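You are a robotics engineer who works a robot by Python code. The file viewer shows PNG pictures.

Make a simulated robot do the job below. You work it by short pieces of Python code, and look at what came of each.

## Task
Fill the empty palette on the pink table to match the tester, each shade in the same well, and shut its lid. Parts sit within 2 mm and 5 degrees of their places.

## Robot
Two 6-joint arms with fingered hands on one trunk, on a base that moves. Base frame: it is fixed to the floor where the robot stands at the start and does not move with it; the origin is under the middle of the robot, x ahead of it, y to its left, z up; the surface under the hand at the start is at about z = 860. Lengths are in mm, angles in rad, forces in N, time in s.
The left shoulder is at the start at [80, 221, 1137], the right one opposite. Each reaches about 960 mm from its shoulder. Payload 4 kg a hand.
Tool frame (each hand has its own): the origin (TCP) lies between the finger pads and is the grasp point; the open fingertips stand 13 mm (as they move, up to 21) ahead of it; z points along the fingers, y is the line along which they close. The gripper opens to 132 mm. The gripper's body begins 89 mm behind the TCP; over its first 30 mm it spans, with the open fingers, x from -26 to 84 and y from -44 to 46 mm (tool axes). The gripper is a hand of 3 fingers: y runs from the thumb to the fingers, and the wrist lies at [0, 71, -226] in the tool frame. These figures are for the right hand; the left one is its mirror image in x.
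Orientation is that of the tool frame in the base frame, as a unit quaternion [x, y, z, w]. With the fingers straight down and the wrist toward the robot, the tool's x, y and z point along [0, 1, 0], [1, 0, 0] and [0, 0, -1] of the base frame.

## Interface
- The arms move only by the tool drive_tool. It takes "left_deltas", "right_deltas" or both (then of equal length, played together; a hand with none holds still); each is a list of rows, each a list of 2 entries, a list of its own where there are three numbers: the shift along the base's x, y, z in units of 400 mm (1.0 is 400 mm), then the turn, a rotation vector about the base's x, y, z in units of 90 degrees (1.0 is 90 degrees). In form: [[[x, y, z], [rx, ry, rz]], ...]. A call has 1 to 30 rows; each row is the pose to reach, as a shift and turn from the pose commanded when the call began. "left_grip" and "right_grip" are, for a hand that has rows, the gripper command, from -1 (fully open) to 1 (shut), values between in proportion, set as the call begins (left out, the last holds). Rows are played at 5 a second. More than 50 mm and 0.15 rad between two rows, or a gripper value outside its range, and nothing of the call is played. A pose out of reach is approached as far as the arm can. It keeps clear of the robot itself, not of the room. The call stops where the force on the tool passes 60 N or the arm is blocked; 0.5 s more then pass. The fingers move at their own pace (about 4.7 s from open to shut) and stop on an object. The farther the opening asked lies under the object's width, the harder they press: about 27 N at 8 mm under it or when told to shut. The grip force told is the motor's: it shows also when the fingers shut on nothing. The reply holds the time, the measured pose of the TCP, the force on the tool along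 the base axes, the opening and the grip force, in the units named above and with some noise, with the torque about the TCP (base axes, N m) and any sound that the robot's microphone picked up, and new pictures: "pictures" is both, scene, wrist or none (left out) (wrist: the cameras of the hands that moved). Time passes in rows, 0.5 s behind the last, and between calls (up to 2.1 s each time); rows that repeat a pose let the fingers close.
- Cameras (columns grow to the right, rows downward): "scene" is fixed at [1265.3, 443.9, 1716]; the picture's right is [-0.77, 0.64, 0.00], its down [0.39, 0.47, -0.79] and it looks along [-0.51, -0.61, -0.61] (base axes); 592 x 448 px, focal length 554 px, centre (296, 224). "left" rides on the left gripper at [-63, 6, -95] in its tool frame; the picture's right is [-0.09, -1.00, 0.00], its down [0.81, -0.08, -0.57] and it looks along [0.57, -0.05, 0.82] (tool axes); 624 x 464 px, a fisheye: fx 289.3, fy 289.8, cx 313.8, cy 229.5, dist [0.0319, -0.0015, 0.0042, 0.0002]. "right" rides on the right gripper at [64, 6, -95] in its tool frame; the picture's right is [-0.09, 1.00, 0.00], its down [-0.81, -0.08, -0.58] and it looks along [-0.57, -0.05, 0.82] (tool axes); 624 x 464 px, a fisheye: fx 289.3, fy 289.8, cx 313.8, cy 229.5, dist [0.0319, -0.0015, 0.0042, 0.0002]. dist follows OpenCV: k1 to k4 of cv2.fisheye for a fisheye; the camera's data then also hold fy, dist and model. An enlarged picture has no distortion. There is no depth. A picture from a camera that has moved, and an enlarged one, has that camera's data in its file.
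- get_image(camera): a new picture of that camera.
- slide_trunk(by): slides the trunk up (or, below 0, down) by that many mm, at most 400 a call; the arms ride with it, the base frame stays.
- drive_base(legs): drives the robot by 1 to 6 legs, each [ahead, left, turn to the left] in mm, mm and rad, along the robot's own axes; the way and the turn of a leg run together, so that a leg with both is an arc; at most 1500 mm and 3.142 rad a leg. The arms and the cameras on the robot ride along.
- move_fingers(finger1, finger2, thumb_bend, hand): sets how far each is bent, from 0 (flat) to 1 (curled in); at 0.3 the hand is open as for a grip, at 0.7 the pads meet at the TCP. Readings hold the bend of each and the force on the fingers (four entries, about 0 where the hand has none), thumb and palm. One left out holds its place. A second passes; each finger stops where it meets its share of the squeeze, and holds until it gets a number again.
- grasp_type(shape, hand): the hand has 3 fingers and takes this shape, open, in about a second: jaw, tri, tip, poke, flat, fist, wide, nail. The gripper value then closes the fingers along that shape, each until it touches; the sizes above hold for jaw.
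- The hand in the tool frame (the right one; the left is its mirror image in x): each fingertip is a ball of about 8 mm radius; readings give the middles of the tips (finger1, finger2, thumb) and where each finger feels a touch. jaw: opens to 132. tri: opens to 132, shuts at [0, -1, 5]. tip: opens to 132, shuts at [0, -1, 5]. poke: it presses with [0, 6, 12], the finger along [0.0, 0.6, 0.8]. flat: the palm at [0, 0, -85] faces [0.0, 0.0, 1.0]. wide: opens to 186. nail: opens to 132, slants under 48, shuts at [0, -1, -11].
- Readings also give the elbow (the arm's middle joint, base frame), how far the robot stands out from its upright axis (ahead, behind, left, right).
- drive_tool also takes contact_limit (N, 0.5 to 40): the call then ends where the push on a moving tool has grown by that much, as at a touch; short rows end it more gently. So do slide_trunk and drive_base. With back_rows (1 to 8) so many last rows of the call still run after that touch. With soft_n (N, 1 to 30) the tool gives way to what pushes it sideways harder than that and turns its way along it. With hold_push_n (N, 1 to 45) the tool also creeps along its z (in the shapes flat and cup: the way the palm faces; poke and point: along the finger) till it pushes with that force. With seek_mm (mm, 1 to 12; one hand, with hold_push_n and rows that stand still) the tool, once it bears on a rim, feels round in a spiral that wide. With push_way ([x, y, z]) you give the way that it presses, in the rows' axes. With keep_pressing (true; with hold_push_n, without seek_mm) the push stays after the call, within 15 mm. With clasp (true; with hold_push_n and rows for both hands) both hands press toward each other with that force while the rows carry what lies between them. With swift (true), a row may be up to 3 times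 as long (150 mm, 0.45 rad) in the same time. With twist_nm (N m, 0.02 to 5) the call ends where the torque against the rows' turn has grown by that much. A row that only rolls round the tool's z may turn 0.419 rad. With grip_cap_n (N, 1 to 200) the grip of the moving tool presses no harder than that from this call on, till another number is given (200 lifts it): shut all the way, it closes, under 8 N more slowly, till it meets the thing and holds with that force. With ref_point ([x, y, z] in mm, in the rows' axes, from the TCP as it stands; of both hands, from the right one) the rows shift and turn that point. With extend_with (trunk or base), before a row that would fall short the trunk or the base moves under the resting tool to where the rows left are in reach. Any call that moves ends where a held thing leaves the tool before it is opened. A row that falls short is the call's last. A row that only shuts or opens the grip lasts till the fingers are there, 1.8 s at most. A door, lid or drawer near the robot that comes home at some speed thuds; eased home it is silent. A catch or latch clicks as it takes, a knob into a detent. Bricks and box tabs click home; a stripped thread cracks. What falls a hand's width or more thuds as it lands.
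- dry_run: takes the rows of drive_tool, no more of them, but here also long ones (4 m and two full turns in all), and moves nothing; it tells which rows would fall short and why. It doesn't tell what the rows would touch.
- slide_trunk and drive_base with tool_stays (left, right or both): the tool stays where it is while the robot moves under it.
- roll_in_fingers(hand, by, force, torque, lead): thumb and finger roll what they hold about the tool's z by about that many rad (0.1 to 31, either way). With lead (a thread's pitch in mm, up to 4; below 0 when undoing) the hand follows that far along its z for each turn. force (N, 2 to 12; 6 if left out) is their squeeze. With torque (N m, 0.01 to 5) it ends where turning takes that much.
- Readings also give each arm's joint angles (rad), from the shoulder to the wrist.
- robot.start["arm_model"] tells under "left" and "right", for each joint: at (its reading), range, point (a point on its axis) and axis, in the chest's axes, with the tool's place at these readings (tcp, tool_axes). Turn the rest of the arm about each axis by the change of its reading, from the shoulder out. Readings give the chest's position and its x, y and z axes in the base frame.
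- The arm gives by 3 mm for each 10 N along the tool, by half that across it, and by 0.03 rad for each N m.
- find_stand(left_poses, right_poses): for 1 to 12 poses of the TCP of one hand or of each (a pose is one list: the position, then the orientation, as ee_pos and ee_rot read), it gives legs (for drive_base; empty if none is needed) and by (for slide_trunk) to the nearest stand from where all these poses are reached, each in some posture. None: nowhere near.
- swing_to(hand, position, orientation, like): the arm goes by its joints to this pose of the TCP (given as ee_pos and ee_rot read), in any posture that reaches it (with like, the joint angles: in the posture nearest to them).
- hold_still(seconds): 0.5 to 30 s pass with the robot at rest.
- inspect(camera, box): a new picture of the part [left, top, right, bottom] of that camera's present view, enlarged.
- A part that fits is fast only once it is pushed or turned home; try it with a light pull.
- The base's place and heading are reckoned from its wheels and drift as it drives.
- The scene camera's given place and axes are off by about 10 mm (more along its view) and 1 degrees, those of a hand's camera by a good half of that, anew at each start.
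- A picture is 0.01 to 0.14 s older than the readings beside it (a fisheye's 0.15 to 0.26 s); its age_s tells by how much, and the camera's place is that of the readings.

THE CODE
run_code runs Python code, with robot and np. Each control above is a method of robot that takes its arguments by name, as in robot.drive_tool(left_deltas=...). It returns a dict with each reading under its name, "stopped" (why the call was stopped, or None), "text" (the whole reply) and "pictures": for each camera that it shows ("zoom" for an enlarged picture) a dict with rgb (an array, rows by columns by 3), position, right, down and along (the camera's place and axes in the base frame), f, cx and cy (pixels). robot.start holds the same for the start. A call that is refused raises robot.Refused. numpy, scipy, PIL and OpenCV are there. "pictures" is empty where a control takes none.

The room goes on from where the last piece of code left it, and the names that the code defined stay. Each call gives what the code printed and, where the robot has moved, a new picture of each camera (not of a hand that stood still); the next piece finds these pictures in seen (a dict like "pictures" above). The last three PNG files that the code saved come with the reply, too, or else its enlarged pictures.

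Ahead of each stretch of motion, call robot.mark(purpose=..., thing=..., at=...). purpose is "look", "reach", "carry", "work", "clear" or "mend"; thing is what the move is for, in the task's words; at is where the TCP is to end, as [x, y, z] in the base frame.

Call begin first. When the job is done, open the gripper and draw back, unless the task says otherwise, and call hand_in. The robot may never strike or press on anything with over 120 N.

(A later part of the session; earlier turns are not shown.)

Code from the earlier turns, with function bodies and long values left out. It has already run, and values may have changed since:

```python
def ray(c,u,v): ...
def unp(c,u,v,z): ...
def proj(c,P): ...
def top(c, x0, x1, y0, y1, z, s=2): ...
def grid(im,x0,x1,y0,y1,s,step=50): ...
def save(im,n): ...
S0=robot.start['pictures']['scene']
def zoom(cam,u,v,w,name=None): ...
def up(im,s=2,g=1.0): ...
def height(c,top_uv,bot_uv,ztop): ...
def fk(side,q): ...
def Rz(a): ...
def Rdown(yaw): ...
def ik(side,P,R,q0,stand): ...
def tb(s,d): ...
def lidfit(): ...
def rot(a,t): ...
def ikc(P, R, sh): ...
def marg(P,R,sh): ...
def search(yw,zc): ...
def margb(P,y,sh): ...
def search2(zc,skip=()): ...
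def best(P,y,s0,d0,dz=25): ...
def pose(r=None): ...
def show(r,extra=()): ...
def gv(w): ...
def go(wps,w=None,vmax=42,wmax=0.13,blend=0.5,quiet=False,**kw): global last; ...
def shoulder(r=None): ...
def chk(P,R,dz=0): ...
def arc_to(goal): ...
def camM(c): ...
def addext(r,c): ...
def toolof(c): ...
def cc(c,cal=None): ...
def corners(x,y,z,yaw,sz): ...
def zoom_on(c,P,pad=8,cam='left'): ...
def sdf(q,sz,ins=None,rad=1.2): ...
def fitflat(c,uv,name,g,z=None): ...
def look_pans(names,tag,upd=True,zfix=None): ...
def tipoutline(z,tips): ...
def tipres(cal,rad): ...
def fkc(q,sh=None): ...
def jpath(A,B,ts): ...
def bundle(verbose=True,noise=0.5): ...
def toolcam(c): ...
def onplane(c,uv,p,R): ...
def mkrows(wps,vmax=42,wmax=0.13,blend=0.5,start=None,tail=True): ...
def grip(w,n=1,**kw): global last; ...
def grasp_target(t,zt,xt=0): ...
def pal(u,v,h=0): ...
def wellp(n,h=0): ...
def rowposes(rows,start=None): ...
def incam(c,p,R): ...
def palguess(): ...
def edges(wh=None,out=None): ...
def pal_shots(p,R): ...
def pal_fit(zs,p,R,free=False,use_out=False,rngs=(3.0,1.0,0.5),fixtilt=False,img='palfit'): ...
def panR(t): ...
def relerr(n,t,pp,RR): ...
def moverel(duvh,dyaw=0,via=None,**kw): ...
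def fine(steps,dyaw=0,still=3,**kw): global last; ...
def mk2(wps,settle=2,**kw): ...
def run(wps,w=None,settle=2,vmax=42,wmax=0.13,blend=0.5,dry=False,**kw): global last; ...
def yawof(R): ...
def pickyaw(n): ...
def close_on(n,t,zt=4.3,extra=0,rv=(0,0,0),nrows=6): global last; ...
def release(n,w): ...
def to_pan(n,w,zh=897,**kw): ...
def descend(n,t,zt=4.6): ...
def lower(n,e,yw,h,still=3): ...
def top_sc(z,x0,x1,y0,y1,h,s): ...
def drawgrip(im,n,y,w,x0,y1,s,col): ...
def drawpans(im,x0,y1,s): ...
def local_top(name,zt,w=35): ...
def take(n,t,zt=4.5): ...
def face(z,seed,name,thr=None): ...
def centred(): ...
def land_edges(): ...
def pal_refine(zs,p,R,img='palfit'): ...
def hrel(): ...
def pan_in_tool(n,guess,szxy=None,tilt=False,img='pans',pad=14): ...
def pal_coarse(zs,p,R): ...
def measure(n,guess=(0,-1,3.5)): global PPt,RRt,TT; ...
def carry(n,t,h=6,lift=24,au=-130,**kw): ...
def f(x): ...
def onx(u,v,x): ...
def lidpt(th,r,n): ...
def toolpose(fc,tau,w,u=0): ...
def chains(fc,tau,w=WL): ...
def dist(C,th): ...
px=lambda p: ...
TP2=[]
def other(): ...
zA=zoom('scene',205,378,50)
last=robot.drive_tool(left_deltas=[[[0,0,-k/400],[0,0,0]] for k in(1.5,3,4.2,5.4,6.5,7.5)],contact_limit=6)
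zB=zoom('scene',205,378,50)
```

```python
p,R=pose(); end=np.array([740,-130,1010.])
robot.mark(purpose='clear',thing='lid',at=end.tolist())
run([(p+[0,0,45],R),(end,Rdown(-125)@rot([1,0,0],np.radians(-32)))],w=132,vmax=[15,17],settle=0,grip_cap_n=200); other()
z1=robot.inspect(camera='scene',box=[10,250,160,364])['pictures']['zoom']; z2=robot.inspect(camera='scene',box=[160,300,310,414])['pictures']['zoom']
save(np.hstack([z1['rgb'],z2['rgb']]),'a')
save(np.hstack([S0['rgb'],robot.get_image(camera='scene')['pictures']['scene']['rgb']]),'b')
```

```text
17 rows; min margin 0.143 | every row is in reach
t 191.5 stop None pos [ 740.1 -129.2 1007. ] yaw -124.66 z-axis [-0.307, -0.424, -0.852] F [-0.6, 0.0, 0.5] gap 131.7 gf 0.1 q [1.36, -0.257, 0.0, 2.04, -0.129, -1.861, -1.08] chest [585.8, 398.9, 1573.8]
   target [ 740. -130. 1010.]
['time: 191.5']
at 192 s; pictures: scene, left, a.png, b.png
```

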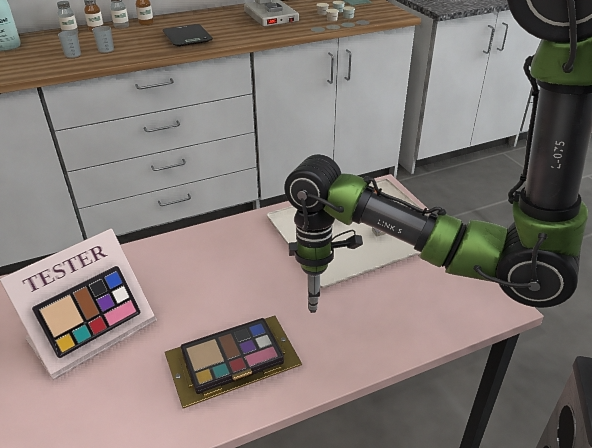

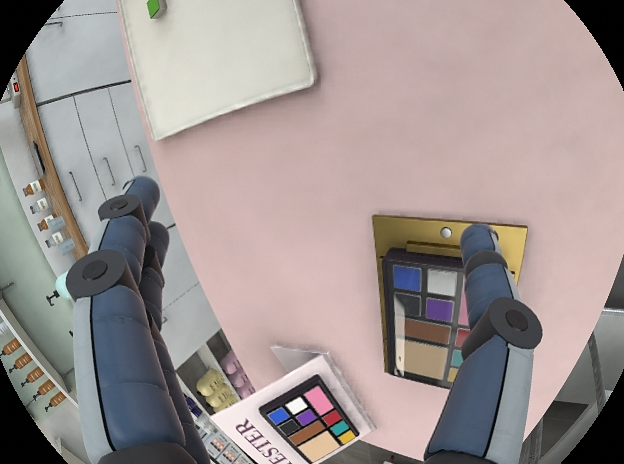

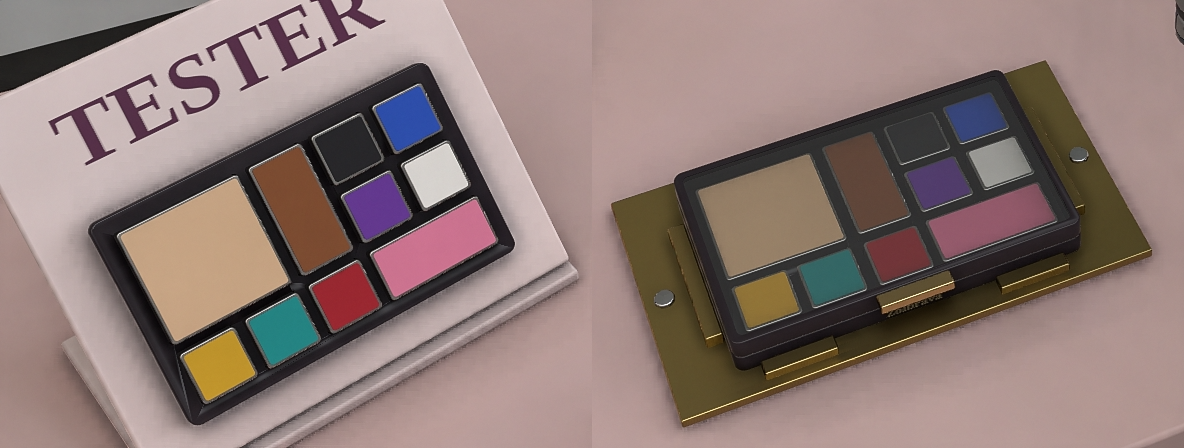

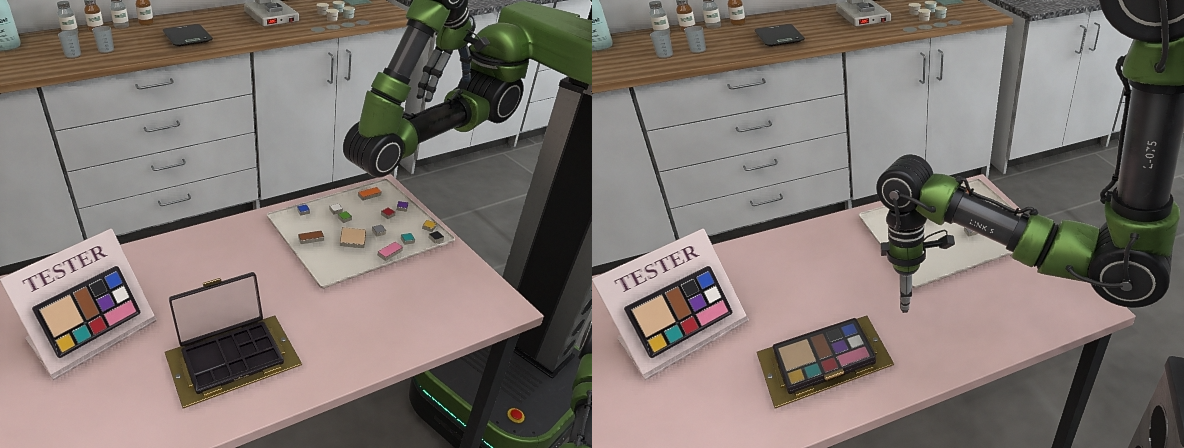

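Request:
hand_in()

```text
Handed in.
```

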